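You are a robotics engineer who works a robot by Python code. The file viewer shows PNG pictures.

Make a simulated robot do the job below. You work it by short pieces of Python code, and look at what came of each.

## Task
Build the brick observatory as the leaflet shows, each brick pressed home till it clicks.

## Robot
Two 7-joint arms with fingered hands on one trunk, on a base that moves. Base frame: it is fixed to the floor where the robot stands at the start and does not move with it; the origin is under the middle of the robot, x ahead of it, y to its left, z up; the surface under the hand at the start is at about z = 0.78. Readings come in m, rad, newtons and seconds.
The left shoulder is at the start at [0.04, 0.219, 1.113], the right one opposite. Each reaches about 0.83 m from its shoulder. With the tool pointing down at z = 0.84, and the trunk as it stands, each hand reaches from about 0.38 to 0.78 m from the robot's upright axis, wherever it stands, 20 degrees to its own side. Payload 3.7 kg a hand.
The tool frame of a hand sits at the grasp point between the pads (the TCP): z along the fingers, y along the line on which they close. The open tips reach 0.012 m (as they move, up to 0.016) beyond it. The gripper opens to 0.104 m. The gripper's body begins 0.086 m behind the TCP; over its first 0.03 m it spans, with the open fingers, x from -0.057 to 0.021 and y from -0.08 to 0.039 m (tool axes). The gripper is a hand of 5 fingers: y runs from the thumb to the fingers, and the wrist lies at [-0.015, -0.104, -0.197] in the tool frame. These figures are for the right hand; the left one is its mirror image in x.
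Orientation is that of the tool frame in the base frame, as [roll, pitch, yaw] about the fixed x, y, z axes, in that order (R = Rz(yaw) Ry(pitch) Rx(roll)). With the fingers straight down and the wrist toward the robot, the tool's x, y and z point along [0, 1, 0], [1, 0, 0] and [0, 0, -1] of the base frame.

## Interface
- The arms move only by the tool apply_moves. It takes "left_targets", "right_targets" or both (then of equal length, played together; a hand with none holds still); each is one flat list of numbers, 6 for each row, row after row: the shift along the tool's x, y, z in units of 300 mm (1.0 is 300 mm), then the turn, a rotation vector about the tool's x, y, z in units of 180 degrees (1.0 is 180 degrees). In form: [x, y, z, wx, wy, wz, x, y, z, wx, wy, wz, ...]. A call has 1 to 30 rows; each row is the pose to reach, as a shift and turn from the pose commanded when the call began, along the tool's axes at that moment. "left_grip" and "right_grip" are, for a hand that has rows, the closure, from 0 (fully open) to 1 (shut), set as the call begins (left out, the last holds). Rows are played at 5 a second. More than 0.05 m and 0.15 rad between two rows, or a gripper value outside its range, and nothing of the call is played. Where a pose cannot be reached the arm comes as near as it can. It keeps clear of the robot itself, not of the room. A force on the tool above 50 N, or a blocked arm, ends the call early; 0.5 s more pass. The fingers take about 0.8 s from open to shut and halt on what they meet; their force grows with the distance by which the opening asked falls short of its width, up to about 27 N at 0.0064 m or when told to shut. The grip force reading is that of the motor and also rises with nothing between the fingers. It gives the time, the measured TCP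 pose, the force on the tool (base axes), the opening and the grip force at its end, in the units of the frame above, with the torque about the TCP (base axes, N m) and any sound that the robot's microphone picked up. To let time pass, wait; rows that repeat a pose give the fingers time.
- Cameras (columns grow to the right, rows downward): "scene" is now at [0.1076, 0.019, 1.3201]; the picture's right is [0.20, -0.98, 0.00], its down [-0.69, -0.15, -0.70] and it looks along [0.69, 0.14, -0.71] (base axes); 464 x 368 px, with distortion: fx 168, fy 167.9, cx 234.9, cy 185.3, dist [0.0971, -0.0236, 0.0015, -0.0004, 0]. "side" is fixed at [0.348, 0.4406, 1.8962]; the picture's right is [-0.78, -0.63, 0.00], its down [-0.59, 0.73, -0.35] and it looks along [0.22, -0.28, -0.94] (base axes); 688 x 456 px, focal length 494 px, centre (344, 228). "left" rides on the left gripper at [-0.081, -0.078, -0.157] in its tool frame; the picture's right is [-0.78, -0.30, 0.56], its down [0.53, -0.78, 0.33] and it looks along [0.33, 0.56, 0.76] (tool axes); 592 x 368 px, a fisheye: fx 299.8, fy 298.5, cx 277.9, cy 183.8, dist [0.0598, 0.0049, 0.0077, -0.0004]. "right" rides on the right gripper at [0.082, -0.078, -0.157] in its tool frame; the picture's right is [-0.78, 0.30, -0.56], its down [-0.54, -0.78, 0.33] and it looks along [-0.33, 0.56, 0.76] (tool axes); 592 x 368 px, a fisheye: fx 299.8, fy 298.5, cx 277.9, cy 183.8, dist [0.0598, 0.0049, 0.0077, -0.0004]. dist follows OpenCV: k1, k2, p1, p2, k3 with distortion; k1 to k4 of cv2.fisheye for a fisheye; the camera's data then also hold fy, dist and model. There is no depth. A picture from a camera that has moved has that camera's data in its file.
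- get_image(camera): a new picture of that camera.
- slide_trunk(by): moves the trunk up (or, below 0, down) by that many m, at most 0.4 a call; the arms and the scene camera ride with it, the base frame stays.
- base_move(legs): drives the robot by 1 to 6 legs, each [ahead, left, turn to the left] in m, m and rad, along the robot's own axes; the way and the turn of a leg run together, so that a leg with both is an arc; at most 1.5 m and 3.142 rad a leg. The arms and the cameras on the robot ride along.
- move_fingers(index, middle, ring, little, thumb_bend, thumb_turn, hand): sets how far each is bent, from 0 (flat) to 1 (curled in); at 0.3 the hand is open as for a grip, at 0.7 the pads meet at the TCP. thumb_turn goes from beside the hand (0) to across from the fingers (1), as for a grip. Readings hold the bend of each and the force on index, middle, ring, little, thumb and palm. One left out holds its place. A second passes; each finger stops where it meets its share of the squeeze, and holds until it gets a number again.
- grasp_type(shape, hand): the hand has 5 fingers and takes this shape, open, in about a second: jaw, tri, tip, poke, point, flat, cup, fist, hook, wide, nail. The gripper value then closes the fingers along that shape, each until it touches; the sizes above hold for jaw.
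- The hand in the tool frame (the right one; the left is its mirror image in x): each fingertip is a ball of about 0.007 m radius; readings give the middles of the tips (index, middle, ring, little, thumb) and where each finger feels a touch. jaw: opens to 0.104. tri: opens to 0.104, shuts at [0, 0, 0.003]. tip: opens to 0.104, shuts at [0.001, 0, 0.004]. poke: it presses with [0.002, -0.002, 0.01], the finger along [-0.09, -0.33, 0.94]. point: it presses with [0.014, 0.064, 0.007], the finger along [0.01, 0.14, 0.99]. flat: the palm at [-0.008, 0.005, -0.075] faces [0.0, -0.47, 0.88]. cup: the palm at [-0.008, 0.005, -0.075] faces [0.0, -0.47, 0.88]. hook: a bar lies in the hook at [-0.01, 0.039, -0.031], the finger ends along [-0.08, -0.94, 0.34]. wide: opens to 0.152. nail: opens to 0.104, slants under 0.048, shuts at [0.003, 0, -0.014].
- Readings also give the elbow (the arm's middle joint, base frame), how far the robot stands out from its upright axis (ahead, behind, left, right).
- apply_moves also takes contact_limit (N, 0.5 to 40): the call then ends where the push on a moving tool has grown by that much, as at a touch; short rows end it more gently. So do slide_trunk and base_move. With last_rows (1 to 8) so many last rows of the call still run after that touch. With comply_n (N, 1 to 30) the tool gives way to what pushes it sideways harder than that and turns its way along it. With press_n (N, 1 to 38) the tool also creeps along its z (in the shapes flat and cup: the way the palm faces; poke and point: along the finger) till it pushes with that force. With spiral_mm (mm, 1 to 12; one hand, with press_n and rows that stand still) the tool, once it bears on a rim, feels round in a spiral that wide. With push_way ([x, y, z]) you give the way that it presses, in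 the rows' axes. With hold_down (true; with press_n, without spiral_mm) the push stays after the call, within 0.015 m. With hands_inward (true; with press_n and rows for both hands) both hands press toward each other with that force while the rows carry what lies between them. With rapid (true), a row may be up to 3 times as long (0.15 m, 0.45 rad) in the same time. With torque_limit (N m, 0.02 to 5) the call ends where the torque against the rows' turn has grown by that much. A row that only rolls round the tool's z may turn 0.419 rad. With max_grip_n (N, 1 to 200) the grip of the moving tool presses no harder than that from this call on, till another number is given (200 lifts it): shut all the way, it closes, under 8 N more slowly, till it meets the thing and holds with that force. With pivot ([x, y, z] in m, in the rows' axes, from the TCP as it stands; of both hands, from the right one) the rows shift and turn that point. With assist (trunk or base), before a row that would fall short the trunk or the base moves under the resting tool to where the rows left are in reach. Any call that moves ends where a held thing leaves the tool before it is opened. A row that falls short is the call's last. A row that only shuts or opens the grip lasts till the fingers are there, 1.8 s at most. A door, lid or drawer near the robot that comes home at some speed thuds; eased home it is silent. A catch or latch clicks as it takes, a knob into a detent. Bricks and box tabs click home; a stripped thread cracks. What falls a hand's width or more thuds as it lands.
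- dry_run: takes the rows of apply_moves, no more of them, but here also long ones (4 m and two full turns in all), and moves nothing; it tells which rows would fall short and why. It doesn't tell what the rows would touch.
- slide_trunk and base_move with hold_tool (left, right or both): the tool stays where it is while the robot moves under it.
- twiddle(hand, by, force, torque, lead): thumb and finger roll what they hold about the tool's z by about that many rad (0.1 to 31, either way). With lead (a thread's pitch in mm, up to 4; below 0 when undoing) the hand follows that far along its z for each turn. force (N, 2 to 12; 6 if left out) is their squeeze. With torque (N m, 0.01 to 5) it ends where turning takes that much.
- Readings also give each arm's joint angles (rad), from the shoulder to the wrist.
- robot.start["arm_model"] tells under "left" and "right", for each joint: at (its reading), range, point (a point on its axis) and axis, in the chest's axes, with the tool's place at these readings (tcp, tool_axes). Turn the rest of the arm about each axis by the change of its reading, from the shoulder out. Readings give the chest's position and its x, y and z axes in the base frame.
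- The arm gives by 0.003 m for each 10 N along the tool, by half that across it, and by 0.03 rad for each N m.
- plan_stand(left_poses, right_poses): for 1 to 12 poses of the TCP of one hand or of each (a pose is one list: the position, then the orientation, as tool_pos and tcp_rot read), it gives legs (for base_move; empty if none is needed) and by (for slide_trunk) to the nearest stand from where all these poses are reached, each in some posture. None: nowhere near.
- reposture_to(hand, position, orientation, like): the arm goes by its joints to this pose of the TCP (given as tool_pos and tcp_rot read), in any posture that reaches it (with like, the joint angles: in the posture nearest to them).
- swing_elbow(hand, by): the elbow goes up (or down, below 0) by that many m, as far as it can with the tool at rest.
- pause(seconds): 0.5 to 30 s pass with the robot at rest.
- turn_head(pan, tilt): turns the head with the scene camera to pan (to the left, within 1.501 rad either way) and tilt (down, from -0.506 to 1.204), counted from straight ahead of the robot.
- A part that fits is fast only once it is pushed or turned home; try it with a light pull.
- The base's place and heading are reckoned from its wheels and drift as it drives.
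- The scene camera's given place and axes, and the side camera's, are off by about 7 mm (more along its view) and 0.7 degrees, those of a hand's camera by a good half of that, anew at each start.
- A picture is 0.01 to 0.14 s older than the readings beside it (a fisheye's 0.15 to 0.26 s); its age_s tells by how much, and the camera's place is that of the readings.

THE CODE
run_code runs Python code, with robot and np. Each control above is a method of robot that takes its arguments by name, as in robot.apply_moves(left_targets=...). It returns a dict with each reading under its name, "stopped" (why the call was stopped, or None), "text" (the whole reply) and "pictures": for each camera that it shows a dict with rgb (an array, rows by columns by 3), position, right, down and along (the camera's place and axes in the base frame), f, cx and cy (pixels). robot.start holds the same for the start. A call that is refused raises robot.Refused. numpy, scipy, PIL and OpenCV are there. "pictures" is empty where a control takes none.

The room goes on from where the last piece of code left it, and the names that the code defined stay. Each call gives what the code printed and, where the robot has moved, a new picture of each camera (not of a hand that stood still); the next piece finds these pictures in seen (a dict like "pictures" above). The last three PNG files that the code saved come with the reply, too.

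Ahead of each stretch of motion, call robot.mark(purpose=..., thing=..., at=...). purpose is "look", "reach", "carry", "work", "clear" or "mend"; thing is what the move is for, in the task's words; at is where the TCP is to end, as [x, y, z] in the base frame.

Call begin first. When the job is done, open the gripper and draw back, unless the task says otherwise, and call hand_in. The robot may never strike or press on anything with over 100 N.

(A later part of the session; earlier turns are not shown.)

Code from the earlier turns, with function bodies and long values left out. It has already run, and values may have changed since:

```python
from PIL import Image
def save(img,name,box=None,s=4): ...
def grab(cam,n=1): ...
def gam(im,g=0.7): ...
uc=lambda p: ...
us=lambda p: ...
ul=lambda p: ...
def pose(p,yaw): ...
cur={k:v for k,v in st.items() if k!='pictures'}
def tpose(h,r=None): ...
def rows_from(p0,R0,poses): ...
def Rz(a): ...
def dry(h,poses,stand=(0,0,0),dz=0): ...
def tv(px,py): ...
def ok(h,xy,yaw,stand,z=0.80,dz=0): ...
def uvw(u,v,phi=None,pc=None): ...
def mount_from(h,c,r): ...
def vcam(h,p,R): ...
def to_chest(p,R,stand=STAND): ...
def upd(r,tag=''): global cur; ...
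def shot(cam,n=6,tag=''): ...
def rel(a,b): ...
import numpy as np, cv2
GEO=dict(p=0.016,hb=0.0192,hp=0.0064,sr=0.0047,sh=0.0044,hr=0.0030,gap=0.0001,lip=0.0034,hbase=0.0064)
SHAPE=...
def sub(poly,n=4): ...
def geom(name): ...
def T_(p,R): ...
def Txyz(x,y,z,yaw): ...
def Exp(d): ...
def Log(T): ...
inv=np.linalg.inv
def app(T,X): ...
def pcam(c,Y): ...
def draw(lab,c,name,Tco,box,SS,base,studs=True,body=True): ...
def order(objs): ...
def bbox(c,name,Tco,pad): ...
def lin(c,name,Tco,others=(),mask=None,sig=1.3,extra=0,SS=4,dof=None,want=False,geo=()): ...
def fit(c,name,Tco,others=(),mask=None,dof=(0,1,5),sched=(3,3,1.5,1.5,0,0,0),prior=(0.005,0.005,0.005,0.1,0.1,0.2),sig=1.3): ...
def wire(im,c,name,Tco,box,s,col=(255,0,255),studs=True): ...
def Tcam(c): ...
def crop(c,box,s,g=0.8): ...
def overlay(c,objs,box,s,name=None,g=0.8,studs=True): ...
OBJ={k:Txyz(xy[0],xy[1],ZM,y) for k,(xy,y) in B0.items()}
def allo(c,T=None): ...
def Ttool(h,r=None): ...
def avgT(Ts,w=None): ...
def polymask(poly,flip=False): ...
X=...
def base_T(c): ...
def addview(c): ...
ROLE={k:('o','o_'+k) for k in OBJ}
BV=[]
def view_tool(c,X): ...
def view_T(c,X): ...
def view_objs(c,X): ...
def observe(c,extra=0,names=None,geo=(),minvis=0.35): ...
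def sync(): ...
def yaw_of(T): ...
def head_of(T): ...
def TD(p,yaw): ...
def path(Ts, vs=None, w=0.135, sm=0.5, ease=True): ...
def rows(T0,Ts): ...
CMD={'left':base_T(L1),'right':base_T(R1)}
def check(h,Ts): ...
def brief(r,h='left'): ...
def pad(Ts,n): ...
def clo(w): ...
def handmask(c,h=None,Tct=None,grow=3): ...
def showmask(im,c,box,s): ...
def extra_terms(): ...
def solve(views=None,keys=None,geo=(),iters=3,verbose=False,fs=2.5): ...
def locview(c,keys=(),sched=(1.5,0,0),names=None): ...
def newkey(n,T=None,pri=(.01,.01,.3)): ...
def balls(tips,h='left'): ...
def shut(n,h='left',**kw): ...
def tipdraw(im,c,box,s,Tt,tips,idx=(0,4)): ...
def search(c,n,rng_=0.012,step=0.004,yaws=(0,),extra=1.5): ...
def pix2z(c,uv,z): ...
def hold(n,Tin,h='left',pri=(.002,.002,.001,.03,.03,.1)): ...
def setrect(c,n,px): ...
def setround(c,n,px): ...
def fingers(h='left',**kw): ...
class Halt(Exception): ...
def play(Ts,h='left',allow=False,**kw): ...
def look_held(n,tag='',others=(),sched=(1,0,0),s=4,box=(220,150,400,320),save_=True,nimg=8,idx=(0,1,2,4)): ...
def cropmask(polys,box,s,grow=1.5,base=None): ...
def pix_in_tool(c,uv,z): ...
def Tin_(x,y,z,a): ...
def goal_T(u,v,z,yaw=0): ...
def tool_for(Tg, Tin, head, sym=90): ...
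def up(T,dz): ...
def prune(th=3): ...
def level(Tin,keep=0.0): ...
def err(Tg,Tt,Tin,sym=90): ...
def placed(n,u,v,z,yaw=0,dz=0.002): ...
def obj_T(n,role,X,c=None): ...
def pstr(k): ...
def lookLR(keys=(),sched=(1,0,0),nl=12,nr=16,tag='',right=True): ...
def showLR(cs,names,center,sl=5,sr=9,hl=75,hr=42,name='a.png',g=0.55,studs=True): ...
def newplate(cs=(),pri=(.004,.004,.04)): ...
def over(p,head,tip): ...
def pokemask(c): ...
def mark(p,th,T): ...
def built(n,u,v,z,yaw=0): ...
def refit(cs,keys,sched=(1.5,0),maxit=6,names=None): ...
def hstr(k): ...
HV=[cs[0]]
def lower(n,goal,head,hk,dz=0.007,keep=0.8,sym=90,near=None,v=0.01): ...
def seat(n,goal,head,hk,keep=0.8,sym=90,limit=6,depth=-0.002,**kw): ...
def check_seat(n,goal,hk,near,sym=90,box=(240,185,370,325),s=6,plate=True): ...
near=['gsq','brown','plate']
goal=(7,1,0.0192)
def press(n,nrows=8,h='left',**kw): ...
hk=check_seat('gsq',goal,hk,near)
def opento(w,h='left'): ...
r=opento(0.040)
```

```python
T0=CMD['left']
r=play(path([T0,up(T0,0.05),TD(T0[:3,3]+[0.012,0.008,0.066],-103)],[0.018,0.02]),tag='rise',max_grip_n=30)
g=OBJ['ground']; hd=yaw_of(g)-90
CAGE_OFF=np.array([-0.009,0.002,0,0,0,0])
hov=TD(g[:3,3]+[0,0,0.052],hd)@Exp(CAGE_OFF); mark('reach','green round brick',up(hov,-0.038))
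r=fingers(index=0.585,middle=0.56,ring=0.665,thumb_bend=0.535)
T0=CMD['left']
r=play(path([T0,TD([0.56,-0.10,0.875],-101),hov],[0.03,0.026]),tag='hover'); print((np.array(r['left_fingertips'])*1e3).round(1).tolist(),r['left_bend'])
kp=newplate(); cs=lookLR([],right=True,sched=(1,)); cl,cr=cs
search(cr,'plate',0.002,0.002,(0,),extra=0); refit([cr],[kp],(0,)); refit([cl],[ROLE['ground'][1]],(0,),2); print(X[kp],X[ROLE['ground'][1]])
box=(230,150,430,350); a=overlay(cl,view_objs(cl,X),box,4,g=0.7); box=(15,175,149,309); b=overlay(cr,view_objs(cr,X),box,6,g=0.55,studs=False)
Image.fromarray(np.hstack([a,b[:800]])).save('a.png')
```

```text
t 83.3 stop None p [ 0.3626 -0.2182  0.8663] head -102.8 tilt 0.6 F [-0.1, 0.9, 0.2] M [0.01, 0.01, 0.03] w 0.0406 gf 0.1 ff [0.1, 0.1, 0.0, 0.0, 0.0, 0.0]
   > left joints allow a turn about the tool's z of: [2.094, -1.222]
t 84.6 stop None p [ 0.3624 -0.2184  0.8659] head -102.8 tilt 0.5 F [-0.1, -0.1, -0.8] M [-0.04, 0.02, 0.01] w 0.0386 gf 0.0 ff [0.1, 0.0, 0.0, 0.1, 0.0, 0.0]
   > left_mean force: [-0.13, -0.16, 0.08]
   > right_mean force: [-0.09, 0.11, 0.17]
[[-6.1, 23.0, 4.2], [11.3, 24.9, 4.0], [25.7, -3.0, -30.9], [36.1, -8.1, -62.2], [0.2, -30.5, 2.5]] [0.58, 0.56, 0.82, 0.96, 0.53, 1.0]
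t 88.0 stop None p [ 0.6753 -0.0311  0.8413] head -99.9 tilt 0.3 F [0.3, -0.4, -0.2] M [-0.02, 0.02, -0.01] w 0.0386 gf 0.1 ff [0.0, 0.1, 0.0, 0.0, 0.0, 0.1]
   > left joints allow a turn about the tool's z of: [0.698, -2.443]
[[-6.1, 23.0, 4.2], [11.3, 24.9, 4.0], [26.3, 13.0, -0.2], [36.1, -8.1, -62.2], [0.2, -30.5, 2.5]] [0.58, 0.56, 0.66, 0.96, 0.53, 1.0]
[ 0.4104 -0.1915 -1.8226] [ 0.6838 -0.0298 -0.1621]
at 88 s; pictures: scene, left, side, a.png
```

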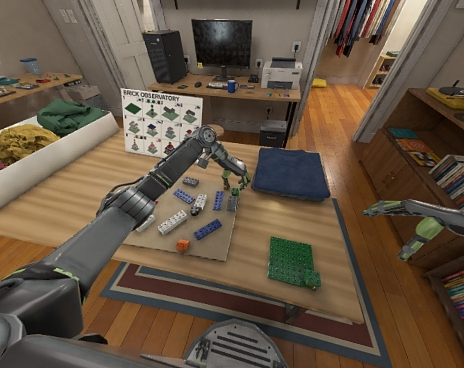

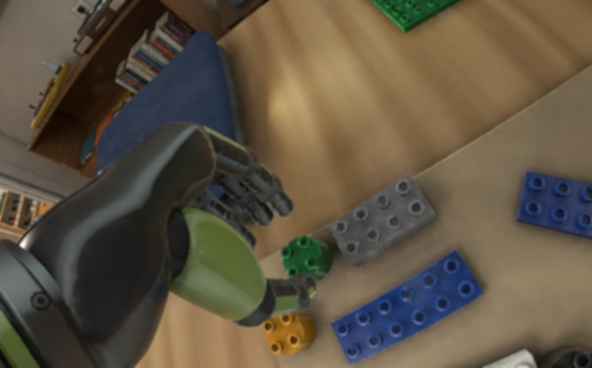

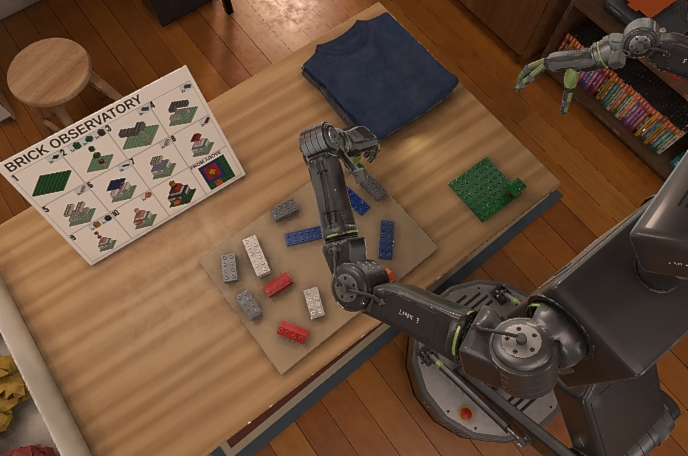

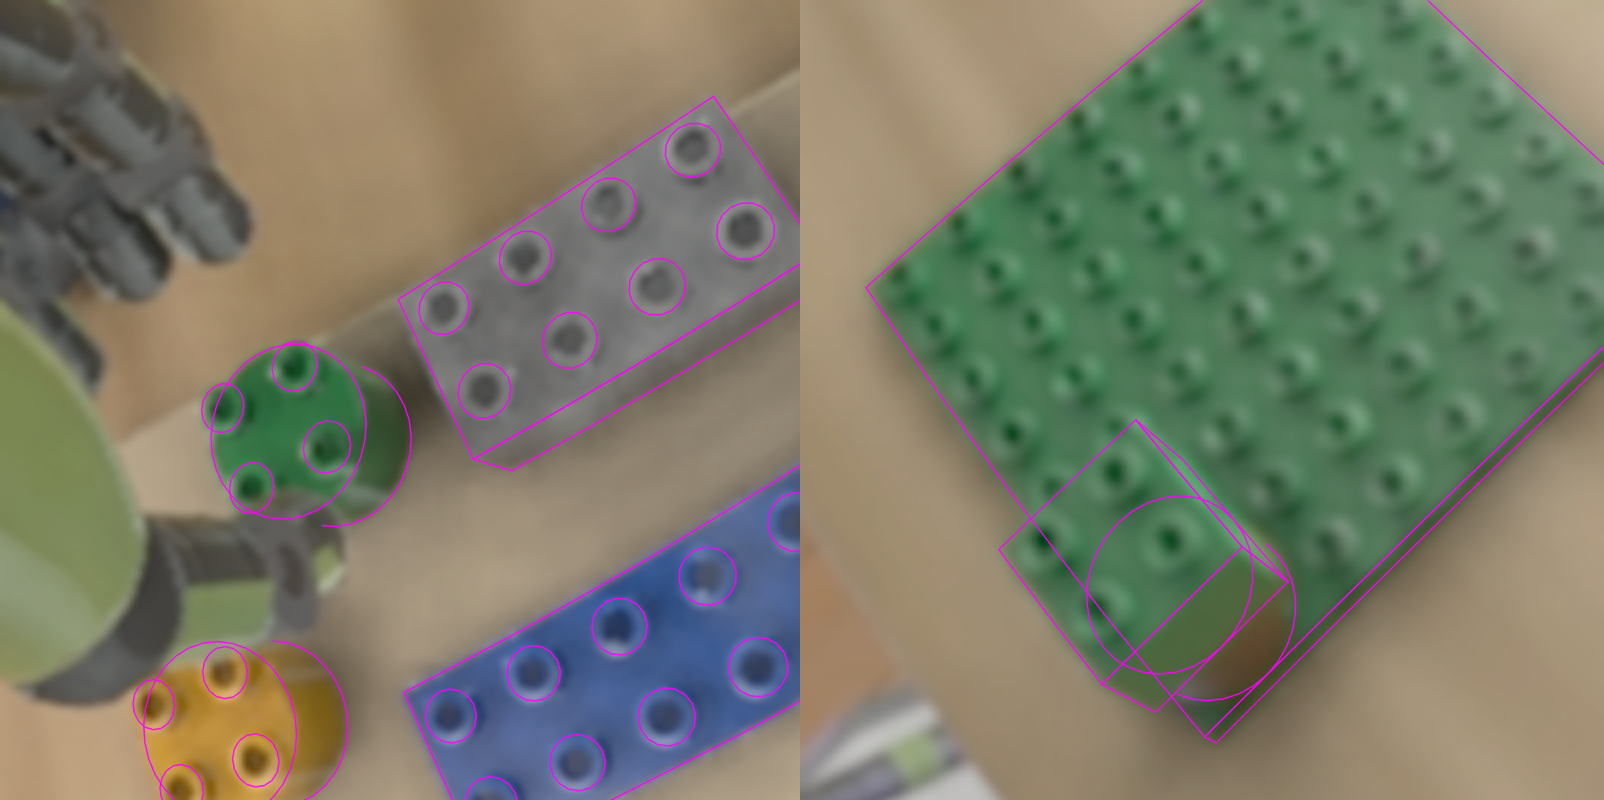

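```python
g=OBJ['ground']; hd=yaw_of(g)-90; CMD['left']=view_tool(cl,X)
tgt=TD(g[:3,3]+[0,0,0.0135],hd)@Exp(CAGE_OFF)
r=play(path([CMD['left'],up(tgt,0.022),tgt],[0.012,0.01]),tag='down',max_grip_n=10)
L,Tt=look_held('ground',save_=False); print(Log(inv(tgt)@Tt)); CMD['left']=Tt
r=fingers(index=0.665,middle=0.638,ring=0.70,thumb_bend=0.645)
mark('carry','green round brick',goal_T(7,1,0.0384+0.0135))
r=play([Tt]*3+path([Tt,up(Tt,0.034)],[0.009]),tag='lift'); print(r.get('left_touch'),(np.array(r['left_fingertips'])*1e3).round(1).tolist(),r['left_bend'])
Lh=grab('left',24); save(gam(Lh['rgb'],0.55),'a.png',(235,200,325,290),10)
```

```text
t 89.7 stop None p [ 0.6764 -0.0304  0.8053] head -99.7 tilt 0.2 F [-0.3, -0.3, 0.4] M [-0.05, -0.02, 0.02] w 0.0386 gf 0.0 ff [0.0, 0.1, 0.0, 0.1, 0.1, 0.0]
   > left joints allow a turn about the tool's z of: [0.698, -2.618]
brick in tool [ 0.0068 -0.0024  0.016 ] [ 0.6838 -0.0296 -0.1639] yaw -9.4 sd 3.3
[ 0.0022  0.0002 -0.0025  0.0019  0.0025  0.0072]
t 90.9 stop None p [ 0.6768 -0.0312  0.8059] head -99.7 tilt 0.3 F [0.6, 0.1, 2.8] M [-0.02, 0.0, -0.01] w 0.0161 gf 0.1 ff [0.1, 0.1, 0.0, 0.0, 0.0, 0.1]
   > left_mean force: [-0.18, -0.15, 1.08]
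   > right_mean force: [-0.14, 0.15, -0.06]
[[-6.1, 13.5, 4.0], [11.2, 18.8, 3.6], [27.2, 8.1, 1.6], [36.1, -8.1, -62.2], [-1.7, -18.7, 4.1]] [0.66, 0.61, 0.69, 0.96, 0.63, 1.0]
t 93.1 stop None p [ 0.6756 -0.0306  0.8377] head -99.7 tilt 0.2 F [0.1, 0.1, 0.3] M [-0.01, -0.04, -0.02] w 0.014 gf 0.0 ff [0.0, 0.1, 0.0, 0.1, 0.1, 0.1]
   > left joints allow a turn about the tool's z of: [0.698, -2.443]
None [[-6.4, 12.4, 4.6], [11.0, 15.9, 4.1], [27.2, 8.1, 1.6], [36.1, -8.1, -62.2], [-1.4, -17.6, 3.1]] [0.66, 0.63, 0.7, 0.96, 0.64, 1.0]
at 93 s; pictures: scene, left, side, a.png
```

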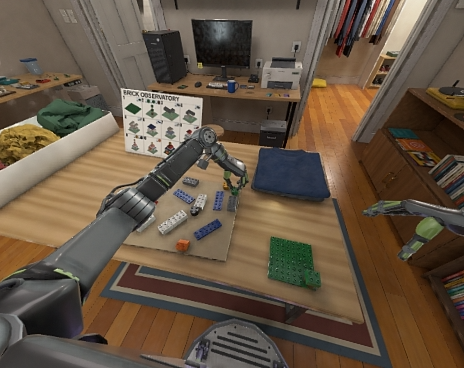

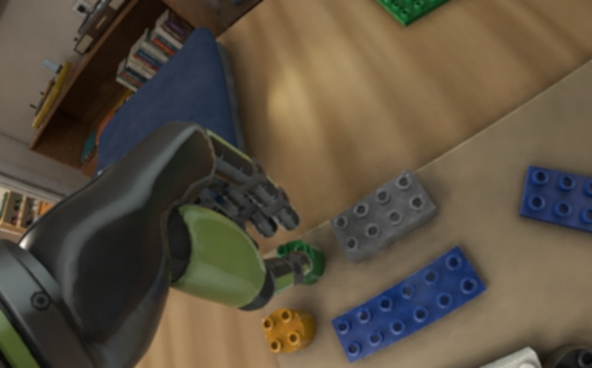

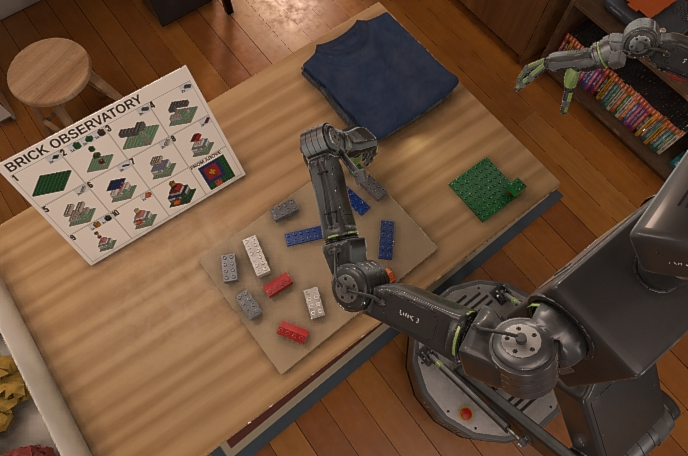

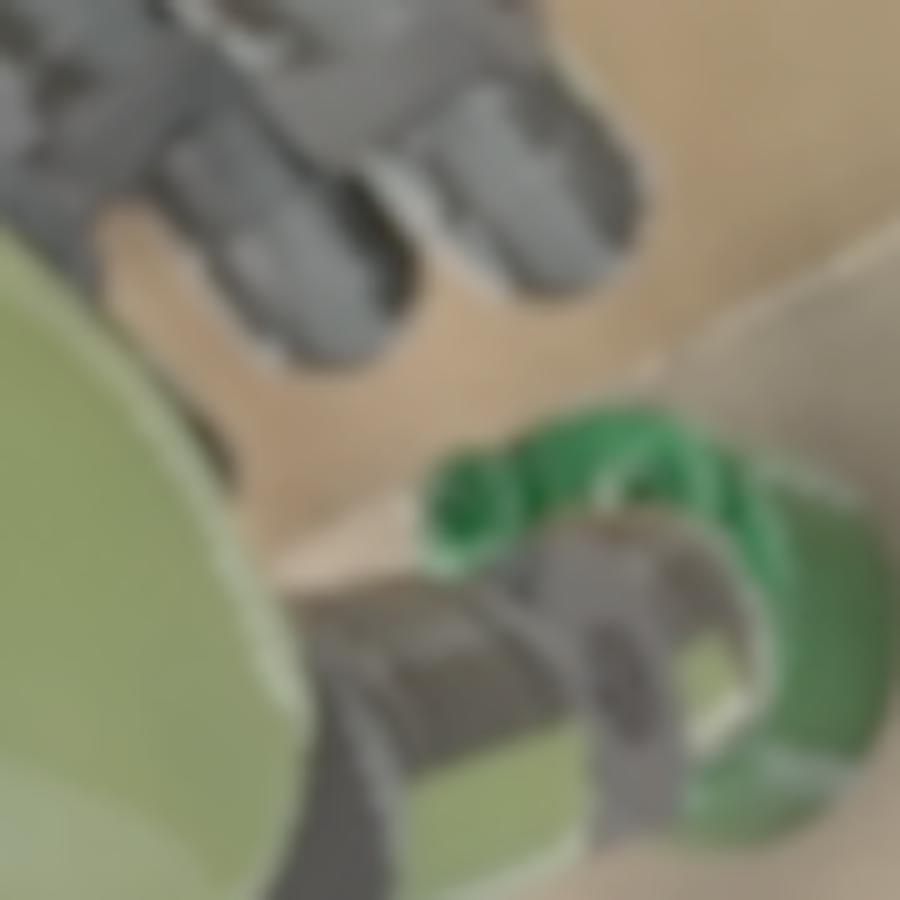

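```python
mark('mend','green round brick',OBJ['ground'][:3,3]+[-0.009,0,0.0125])
r=fingers(index=0.585,middle=0.56,ring=0.665,thumb_bend=0.535)
L,Tt=look_held('ground',save_=False,sched=(2,1,0,0)); print(search(L,'ground',0.002,0.001,(-20,-10,0,10,20),extra=0)); refit([L],[ROLE['ground'][1]],(0,),names=['ground','greyR','blue2','yellow']); Tt=view_tool(L,X)
g=OBJ['ground']; print(g[:3,3],yaw_of(g)); CMD['left']=Tt
tgt=TD(g[:3,3]+[0,0,0.0125],-100)@Exp(CAGE_OFF)
r=play(path([Tt,up(tgt,0.022),tgt],[0.008,0.008]),tag='down')
L,Tt=look_held('ground'); print(Log(inv(tgt)@Tt),(np.array(cur['left_fingertips'])*1e3).round(1).tolist()); CMD['left']=Tt
```

```text
t 94.3 stop None p [ 0.6756 -0.0307  0.8377] head -99.7 tilt 0.2 F [0.4, 0.2, 0.6] M [0.02, 0.0, -0.04] w 0.0385 gf 0.0 ff [0.0, 0.0, 0.0, 0.0, 0.1, 0.1]
   > left_mean force: [-0.22, -0.13, -0.11]
   > right_mean force: [-0.46, 0.14, 0.02]
[[-6.5, 22.2, 3.8], [10.7, 25.5, 3.7], [27.0, 12.7, 0.0], [36.1, -8.1, -62.2], [0.9, -31.5, 3.6]] [0.59, 0.56, 0.66, 0.96, 0.56, 1.0]
brick in tool [ 0.0106 -0.0033  0.0489] [ 0.6874 -0.0291 -0.2544] yaw -14.6 sd 3.0
(0.8772266684822633, np.float64(0.002), np.float64(0.001), -20)
[ 0.6911 -0.0285  0.7888] -34.207485259521846
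t 96.1 stop None p [ 0.6809 -0.0265  0.8014] head -99.7 tilt 0.3 F [-1.2, -0.6, 0.0] M [0.02, -0.01, -0.02] w 0.0381 gf 0.1 ff [0.0, 0.1, 0.0, 0.1, 0.1, 0.0]
   > left joints allow a turn about the tool's z of: [0.524, -3.142]
brick in tool [ 0.0109 -0.0005  0.013 ] [ 0.6922 -0.0292 -0.5661] yaw -32.4 sd 6.3
[-0.0007 -0.0009 -0.0005  0.0024  0.003  -0.0059] [[-6.5, 22.2, 3.8], [10.7, 25.5, 3.7], [27.0, 12.7, 0.0], [36.1, -8.1, -62.2], [0.0, -29.5, 2.8]]
at 96 s; pictures: scene, left, side, a.png
```

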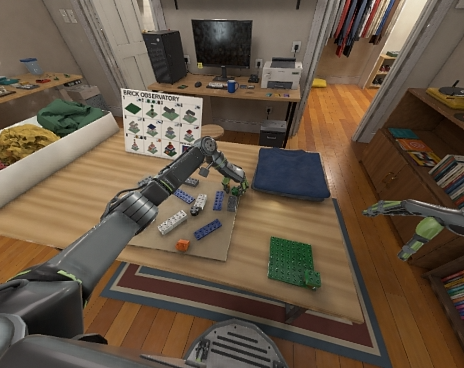

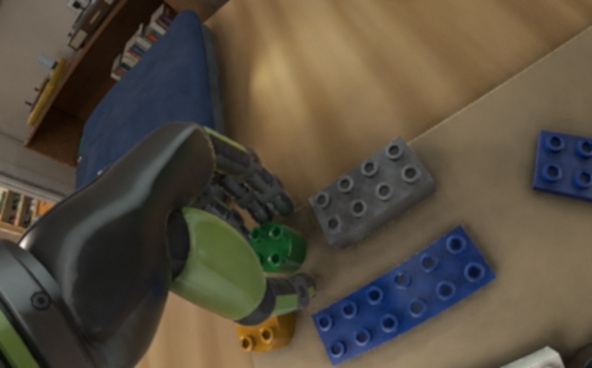

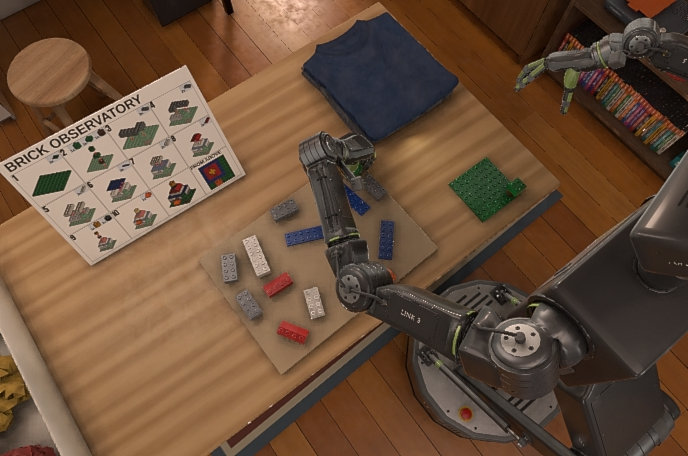

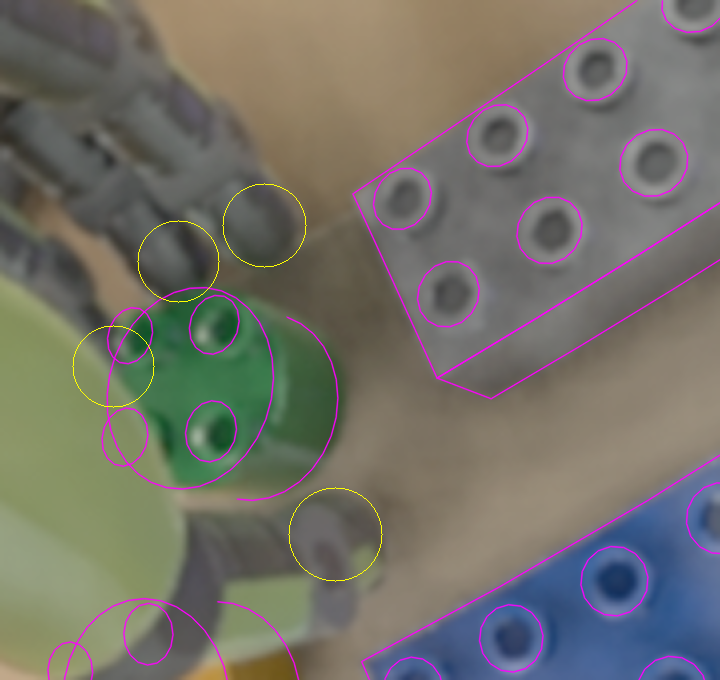

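```python
r=fingers(index=0.665,middle=0.635,ring=0.70,thumb_bend=0.68)
r=play([Tt]*4+[up(Tt,0.002),up(Tt,0.005)],tag='squeeze'); print(r.get('left_touch'),(np.array(r['left_fingertips'])*1e3).round(1).tolist(),r['left_bend'])
```

```text
t 97.4 stop None p [ 0.682  -0.0291  0.8031] head -99.7 tilt 0.3 F [-0.4, -0.5, 3.8] M [-0.02, -0.04, -0.02] w 0.0118 gf 0.1 ff [0.0, 0.0, 0.0, 0.0, 0.0, 0.0]
   > left_mean force: [-0.05, 0.03, 0.96]
   > right_mean force: [0.09, -0.3, -0.12]
[[-6.8, 13.1, 3.6], [11.5, 18.6, 4.8], [27.7, 8.7, 0.7], [36.1, -8.1, -62.2], [-2.6, -13.4, 4.5]] [0.65, 0.61, 0.69, 0.96, 0.69, 1.0]
t 99.0 stop None p [ 0.6819 -0.0272  0.8054] head -99.7 tilt 0.2 F [0.1, 0.1, 0.1] M [0.01, -0.01, 0.01] w 0.0086 gf 0.0 ff [0.0, 0.0, 0.2, 0.0, 0.0, 0.1]
   > left joints allow a turn about the tool's z of: [0.524, -2.618]
None [[-6.0, 11.9, 4.1], [10.9, 16.0, 4.3], [26.8, 6.6, -0.2], [36.1, -8.1, -62.2], [-1.6, -10.0, 2.7]] [0.65, 0.63, 0.7, 0.96, 0.68, 1.0]
at 99 s; pictures: scene, left, side
```

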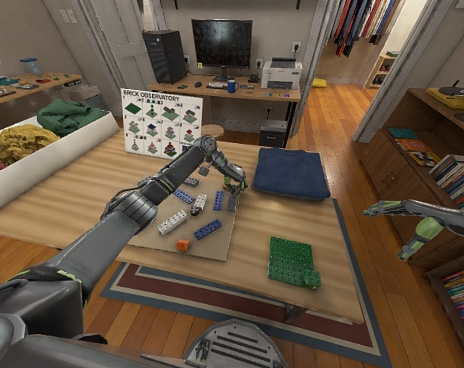

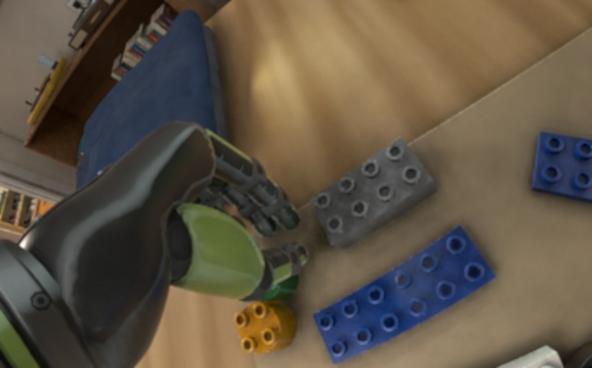

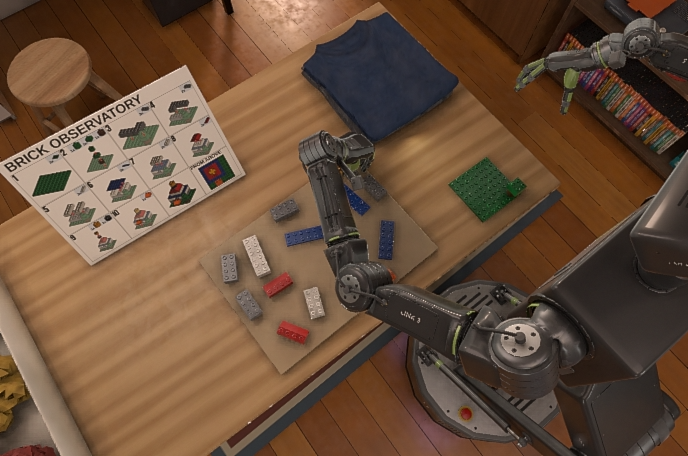

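```python
T0=CMD['left']; mark('mend','green round brick',up(T0,0.0))
r=play(path([T0,up(T0,0.03),up(T0,0.04)@Exp(np.array([0.008,-0.02,0,0,0,0]))],[0.014,0.014]),tag='rise',max_grip_n=30)
CAGE_OPEN=dict(index=0.535,middle=0.53,ring=0.70,thumb_bend=0.585)
r=fingers(**CAGE_OPEN)
c=shot('left',10,'ground escaped'); c['mask']=handmask(c); k1=newkey('ground'); k2=newkey('yellow'); addview(c)
save(gam(c['rgb'],0.6),'a.png',(200,170,400,368),4)
```

```text
t 100.5 stop None p [ 0.6926 -0.0105  0.8446] head -99.7 tilt 0.3 F [0.1, 0.1, 0.1] M [-0.02, 0.01, -0.01] w 0.0085 gf 0.1 ff [0.1, 0.0, 0.0, 0.0, 0.0, 0.0]
   > left joints allow a turn about the tool's z of: [0.524, -2.443]
t 101.5 stop None p [ 0.6922 -0.0101  0.8444] head -99.7 tilt 0.2 F [-0.5, 0.4, 0.0] M [0.0, -0.04, -0.03] w 0.0375 gf 0.0 ff [0.0, 0.1, 0.0, 0.0, 0.0, 0.0]
   > left_mean force: [-0.04, -0.23, -0.25]
   > right_mean force: [0.4, 0.0, -0.16]
[[-6.4, 29.2, 4.6], [11.1, 28.8, 4.1], [26.8, 6.6, -0.2], [36.1, -8.1, -62.2], [0.3, -24.2, 3.3]] [0.53, 0.53, 0.7, 0.96, 0.58, 1.0]
at 101 s; pictures: scene, left, side, a.png
```

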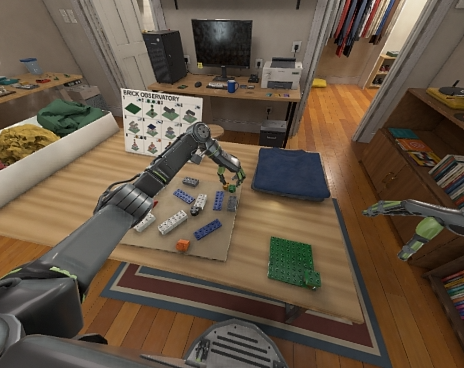

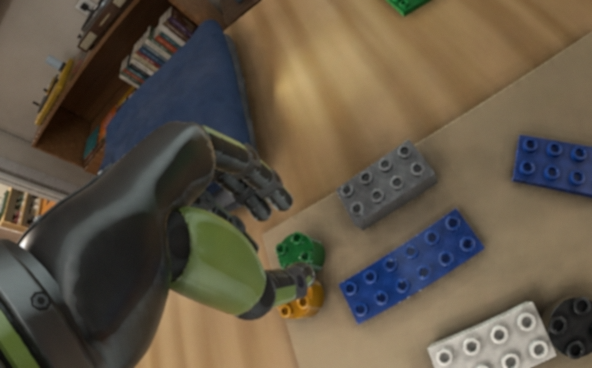

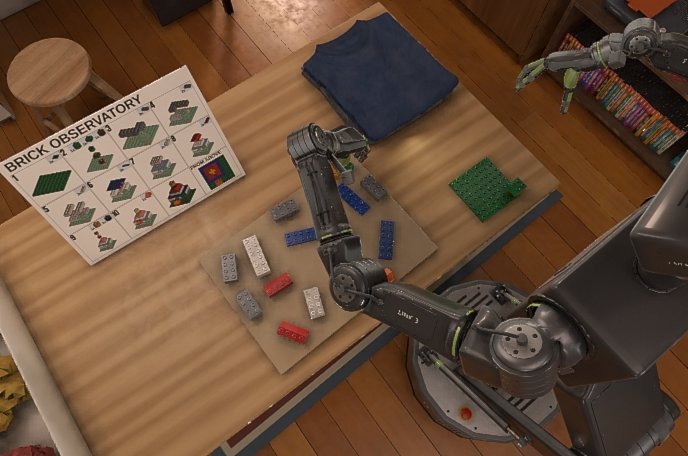

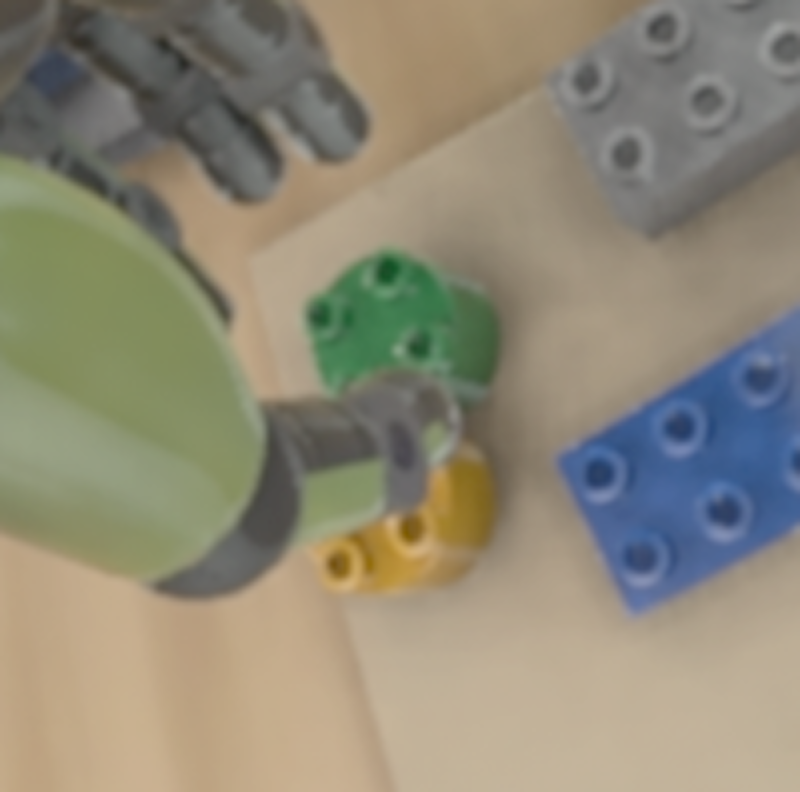

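```python
print(setround(c,'ground',(295.5,252.5))); refit([c],[k1,k2],(1,0)); print(X[k1],X[k2],np.linalg.norm(X[k1][:2]-X[k2][:2]))
def sdist(n,T,Pw):
    # distance from world points to the brick (studs as a slab inset by 3 mm)
    kind,nx,ny,hk_=SHAPE[n]; Q=app(inv(T),Pw); h=GEO[hk_]
    def slab(inset,z0,z1):
        if kind=='round': dxy=np.hypot(Q[:,0],Q[:,1])-(0.0159-inset*0.3); 
        else:
            q=np.abs(Q[:,:2])-(np.array([nx,ny])*0.008-inset); dxy=np.linalg.norm(np.maximum(q,0),axis=1)+np.minimum(q.max(1),0)
        dz=np.maximum(Q[:,2]-z1,z0-Q[:,2]); return np.hypot(np.maximum(dxy,0),np.maximum(dz,0))+np.minimum(np.maximum(dxy,dz),0)
    return np.minimum(slab(0,0,h),slab(0.0033,h,h+0.0045))
def clear(Tt,tips,skip=(),h='left',top=3):
    B=balls(tips,h); Pw=app(Tt,B[:,:3]); out=[]
    for n in OBJ:
        if n in skip or ROLE[n][0]=='h' or np.linalg.norm(OBJ[n][:2,3]-Tt[:2,3])>0.16: continue
        d=sdist(n,OBJ[n],Pw)-B[:,3]; i=d.argmin(); out.append((round(float(d[i])*1e3,1),n,(B[i,:3]*1e3).round().astype(int).tolist()))
    return sorted(out)[:top]
CAGE_OFF=np.array([-0.0035,-0.0035,0,0,0,0])
for hd in (-30,-45,-60,-70,-80,-90,-100): print(hd,clear(TD(OBJ['ground'][:3,3]+[0,0,0.0135],hd)@Exp(CAGE_OFF),cur['left_fingertips'],['ground']))
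box=(240,200,380,340); overlay(c,view_objs(c,X),box,5,'a.png',g=0.6);
```

```text
(0.6890748063527746, np.float64(0.0), np.float64(0.0), 30)
[ 0.7059 -0.0167 -0.1115] [ 0.724   0.0089 -0.1488] 0.031388214702430244
-30 [(-12.5, 'yellow', [27, 7, 0]), (10.0, 'greyR', [0, -29, -12]), (17.3, 'blue2', [0, -24, 3])]
-45 [(-11.5, 'yellow', [27, 7, 0]), (10.7, 'blue2', [0, -24, 3]), (15.7, 'greyR', [0, -29, -12])]
-60 [(-5.9, 'yellow', [27, 7, 0]), (5.3, 'blue2', [0, -24, 3]), (23.3, 'greyR', [0, -28, -9])]
-70 [(-1.8, 'yellow', [27, 7, 0]), (2.5, 'blue2', [0, -24, 3]), (28.7, 'greyR', [0, -28, -9])]
-80 [(1.4, 'blue2', [0, -24, 3]), (2.3, 'yellow', [27, 7, 0]), (34.0, 'greyR', [0, -26, -3])]
-90 [(-2.4, 'yellow', [0, -27, -6]), (3.4, 'blue2', [0, -24, 3]), (35.4, 'greyR', [-6, 31, -4])]
-100 [(-7.6, 'yellow', [0, -27, -6]), (7.3, 'blue2', [0, -24, 3]), (30.3, 'greyR', [-6, 32, -7])]
at 101 s; pictures: a.png
```

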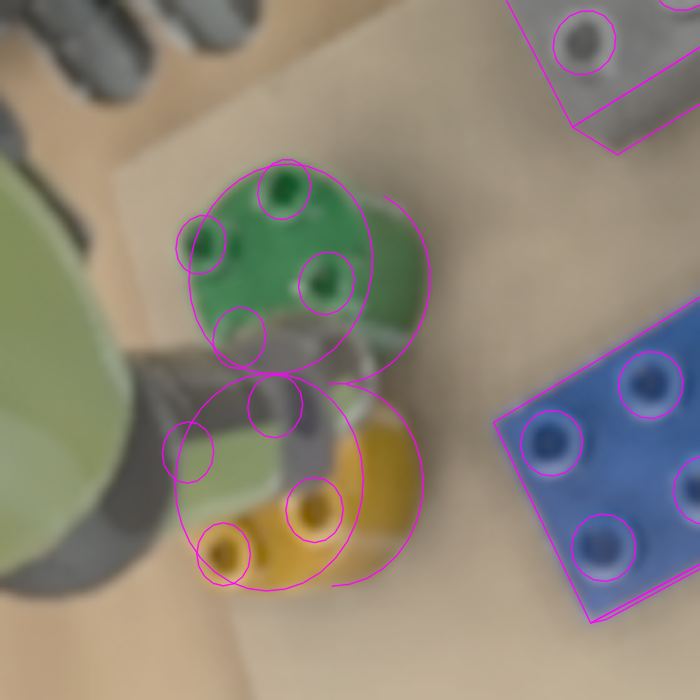

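```python
import time
print(GEO); print(SHAPE)
c,Tt=look_held('ground',others=['yellow'],idx=(0,1,2,4),box=(200,120,420,340),s=4)
print(Tt[:3,3],head_of(Tt))
print((np.array(cur['left_fingertips'])*1e3).round(1),cur['left_bend'])
Image.fromarray(gam(c['rgb'],0.7)).resize((1184,736),Image.BICUBIC).save('b.png')
```

```text
{'p': 0.016, 'hb': 0.0192, 'hp': 0.0064, 'sr': 0.0045, 'sh': 0.0045, 'hr': 0.003, 'gap': 0.00025, 'lip': 0.0034, 'hbase': 0.004843482565296114}
{'greyFL': ('box', 4, 2, 'hb'), 'greyM': ('box', 4, 2, 'hb'), 'greyL': ('box', 4, 2, 'hb'), 'greyR': ('box', 4, 2, 'hb'), 'w4N': ('box', 4, 2, 'hb'), 'w4F': ('box', 4, 2, 'hb'), 'w6F': ('box', 6, 2, 'hb'), 'w6N': ('box', 6, 2, 'hb'), 'blue1': ('box', 6, 2, 'hp'), 'blue2': ('box', 6, 2, 'hp'), 'blue3': ('box', 6, 2, 'hp'), 'gsq': ('box', 2, 2, 'hb'), 'red1': ('slope', 4, 2, 'hb'), 'red2': ('slope', 4, 2, 'hb'), 'orange': ('slope', 2, 2, 'hb'), 'black': ('round', 2, 2, 'hb'), 'brown': ('round', 2, 2, 'hb'), 'yellow': ('round', 2, 2, 'hb'), 'ground': ('round', 2, 2, 'hb'), 'plate': ('box', 8, 8, 'hbase')}
brick in tool [0.0147 0.0038 0.0559] [ 0.706  -0.0168 -0.111 ] yaw -6.4 sd 1.8
[ 0.692  -0.0107  0.8447] -99.70143293786879
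[[ -6.4  29.2   4.6]
 [ 11.1  28.8   4.1]
 [ 26.8   6.6  -0.2]
 [ 36.1  -8.1 -62.2]
 [  0.3 -24.2   3.3]] [0.53, 0.53, 0.7, 0.96, 0.58, 1.0]
at 101 s; pictures: a.png, b.png
```

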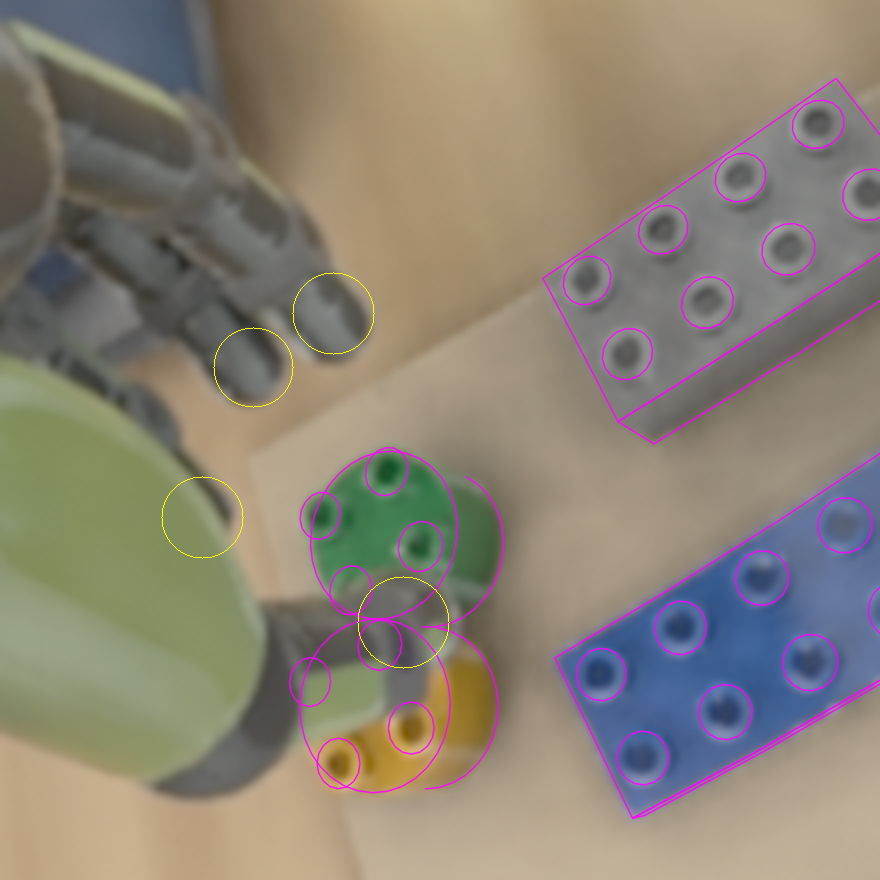

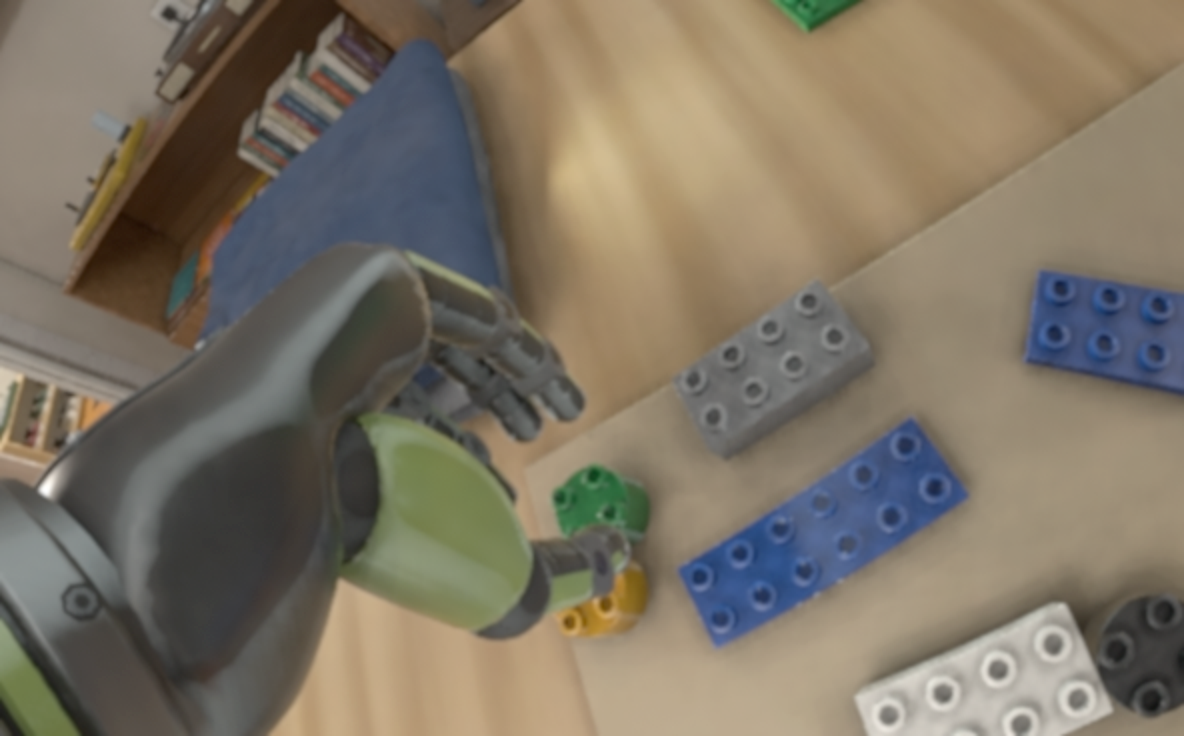

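```python
zm=X['z'][0]
tipsC=np.array(cur['left_fingertips'])
def cageT(n,head,off=(0.0035,0.004),h=0.013):
    return over(np.r_[OBJ[n][:2,3],zm],head,np.array([off[0],off[1],h]))
for hd in (-88,-84,-80,-76):
    print(hd,clear(cageT('ground',hd),tipsC,skip=()))
Tg0=cageT('ground',-80)
CMD['left']=Tt
mark('reach','green round brick',Tg0)
r=play(path([Tt,up(Tg0,0.024)],[0.02]),tag='hover')
c,Tt=look_held('ground',others=['yellow'],idx=(0,1,2,4),box=(200,120,420,340),s=4)
print(Tt[:3,3],head_of(Tt))
```

```text
-88 [(-1.4, 'yellow', [0, -26, -3]), (0.3, 'ground', [27, 7, -6]), (2.5, 'blue2', [0, -24, 3])]
-84 [(0.3, 'ground', [27, 7, -6]), (0.6, 'yellow', [0, -25, 0]), (1.4, 'blue2', [0, -24, 3])]
-80 [(0.3, 'ground', [27, 7, -6]), (0.9, 'blue2', [0, -24, 3]), (1.9, 'yellow', [27, 7, 0])]
-76 [(0.3, 'ground', [27, 7, -6]), (0.3, 'yellow', [27, 7, 0]), (0.9, 'blue2', [0, -24, 3])]
t 102.7 stop None p [ 0.7036 -0.0128  0.8274] head -80.3 tilt 0.5 F [0.1, -0.4, -0.1] M [0.01, -0.01, 0.04] w 0.0381 gf 0.1 ff [0.0, 0.0, 0.1, 0.0, 0.0, 0.0]
   > left joints allow a turn about the tool's z of: [0.698, -2.269]
brick in tool [0.0033 0.0041 0.0396] [ 0.7062 -0.0163 -0.1051] yaw -6.0 sd 5.4
[ 0.7024 -0.0126  0.8284] -80.50700465915159
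at 103 s; pictures: scene, left, side, a.png
```

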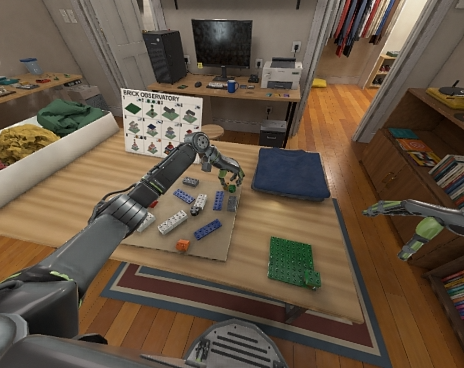

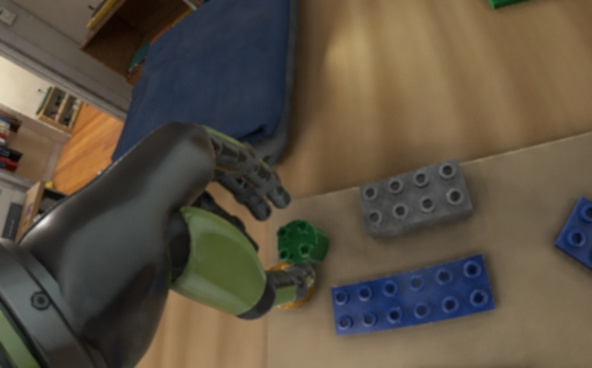

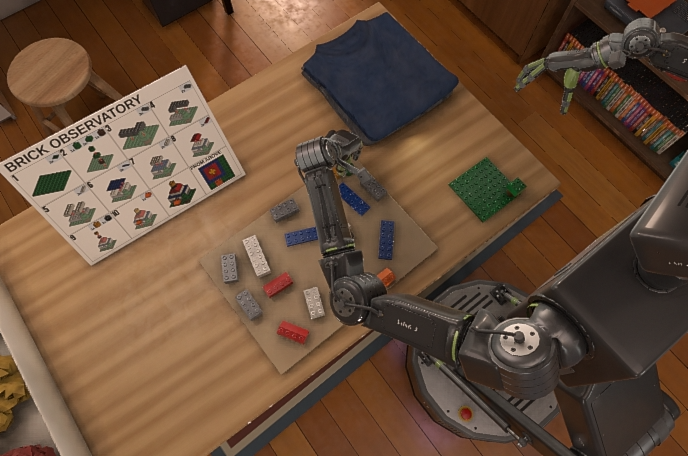

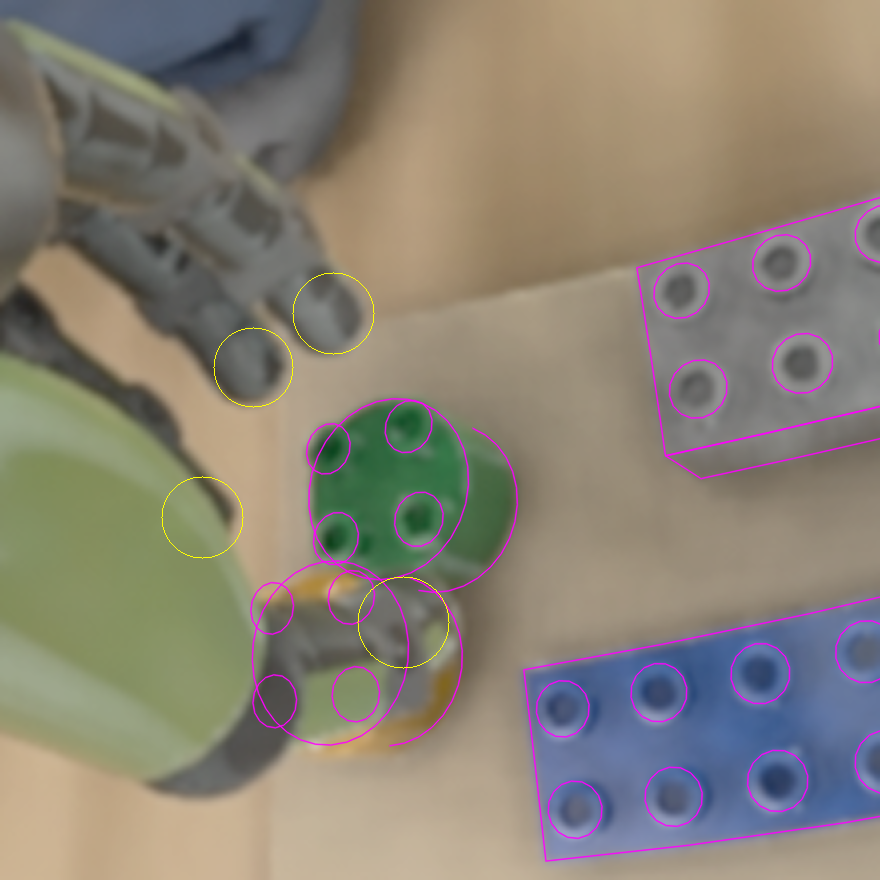

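```python
c,Tt=look_held('ground',others=['yellow'],save_=False)
Tg0=cageT('ground',-80.5,off=(0.003,0.004),h=0.0128)
print(clear(Tg0,tipsC))
CMD['left']=Tt
r=play(path([Tt,Tg0],[0.012]),tag='down',allow=True)
shot('left',3)
c,Tt=look_held('ground',others=['yellow'],idx=(0,1,2,4),box=(200,120,420,340),s=4)
print(Tt[:3,3],head_of(Tt))
```

```text
brick in tool [0.0033 0.004  0.0396] [ 0.7062 -0.0162 -0.1029] yaw -5.9 sd 3.7
[(0.7, 'blue2', [0, -24, 3]), (0.8, 'ground', [27, 7, -6]), (0.8, 'yellow', [0, -24, 3])]
t 104.0 stop None p [ 0.7033 -0.0103  0.8009] head -80.4 tilt 0.4 F [-0.1, -0.2, 0.7] M [0.01, -0.02, 0.0] w 0.0381 gf 0.0 ff [0.1, 0.0, 0.0, 0.1, 0.1, 0.0]
   > left joints allow a turn about the tool's z of: [0.698, -2.967]
brick in tool [0.0014 0.0055 0.0118] [ 0.7059 -0.0167 -0.1155] yaw -6.6 sd 4.1
[ 0.7036 -0.0116  0.8007] -80.29256650908765
at 104 s; pictures: scene, left, side, a.png
```

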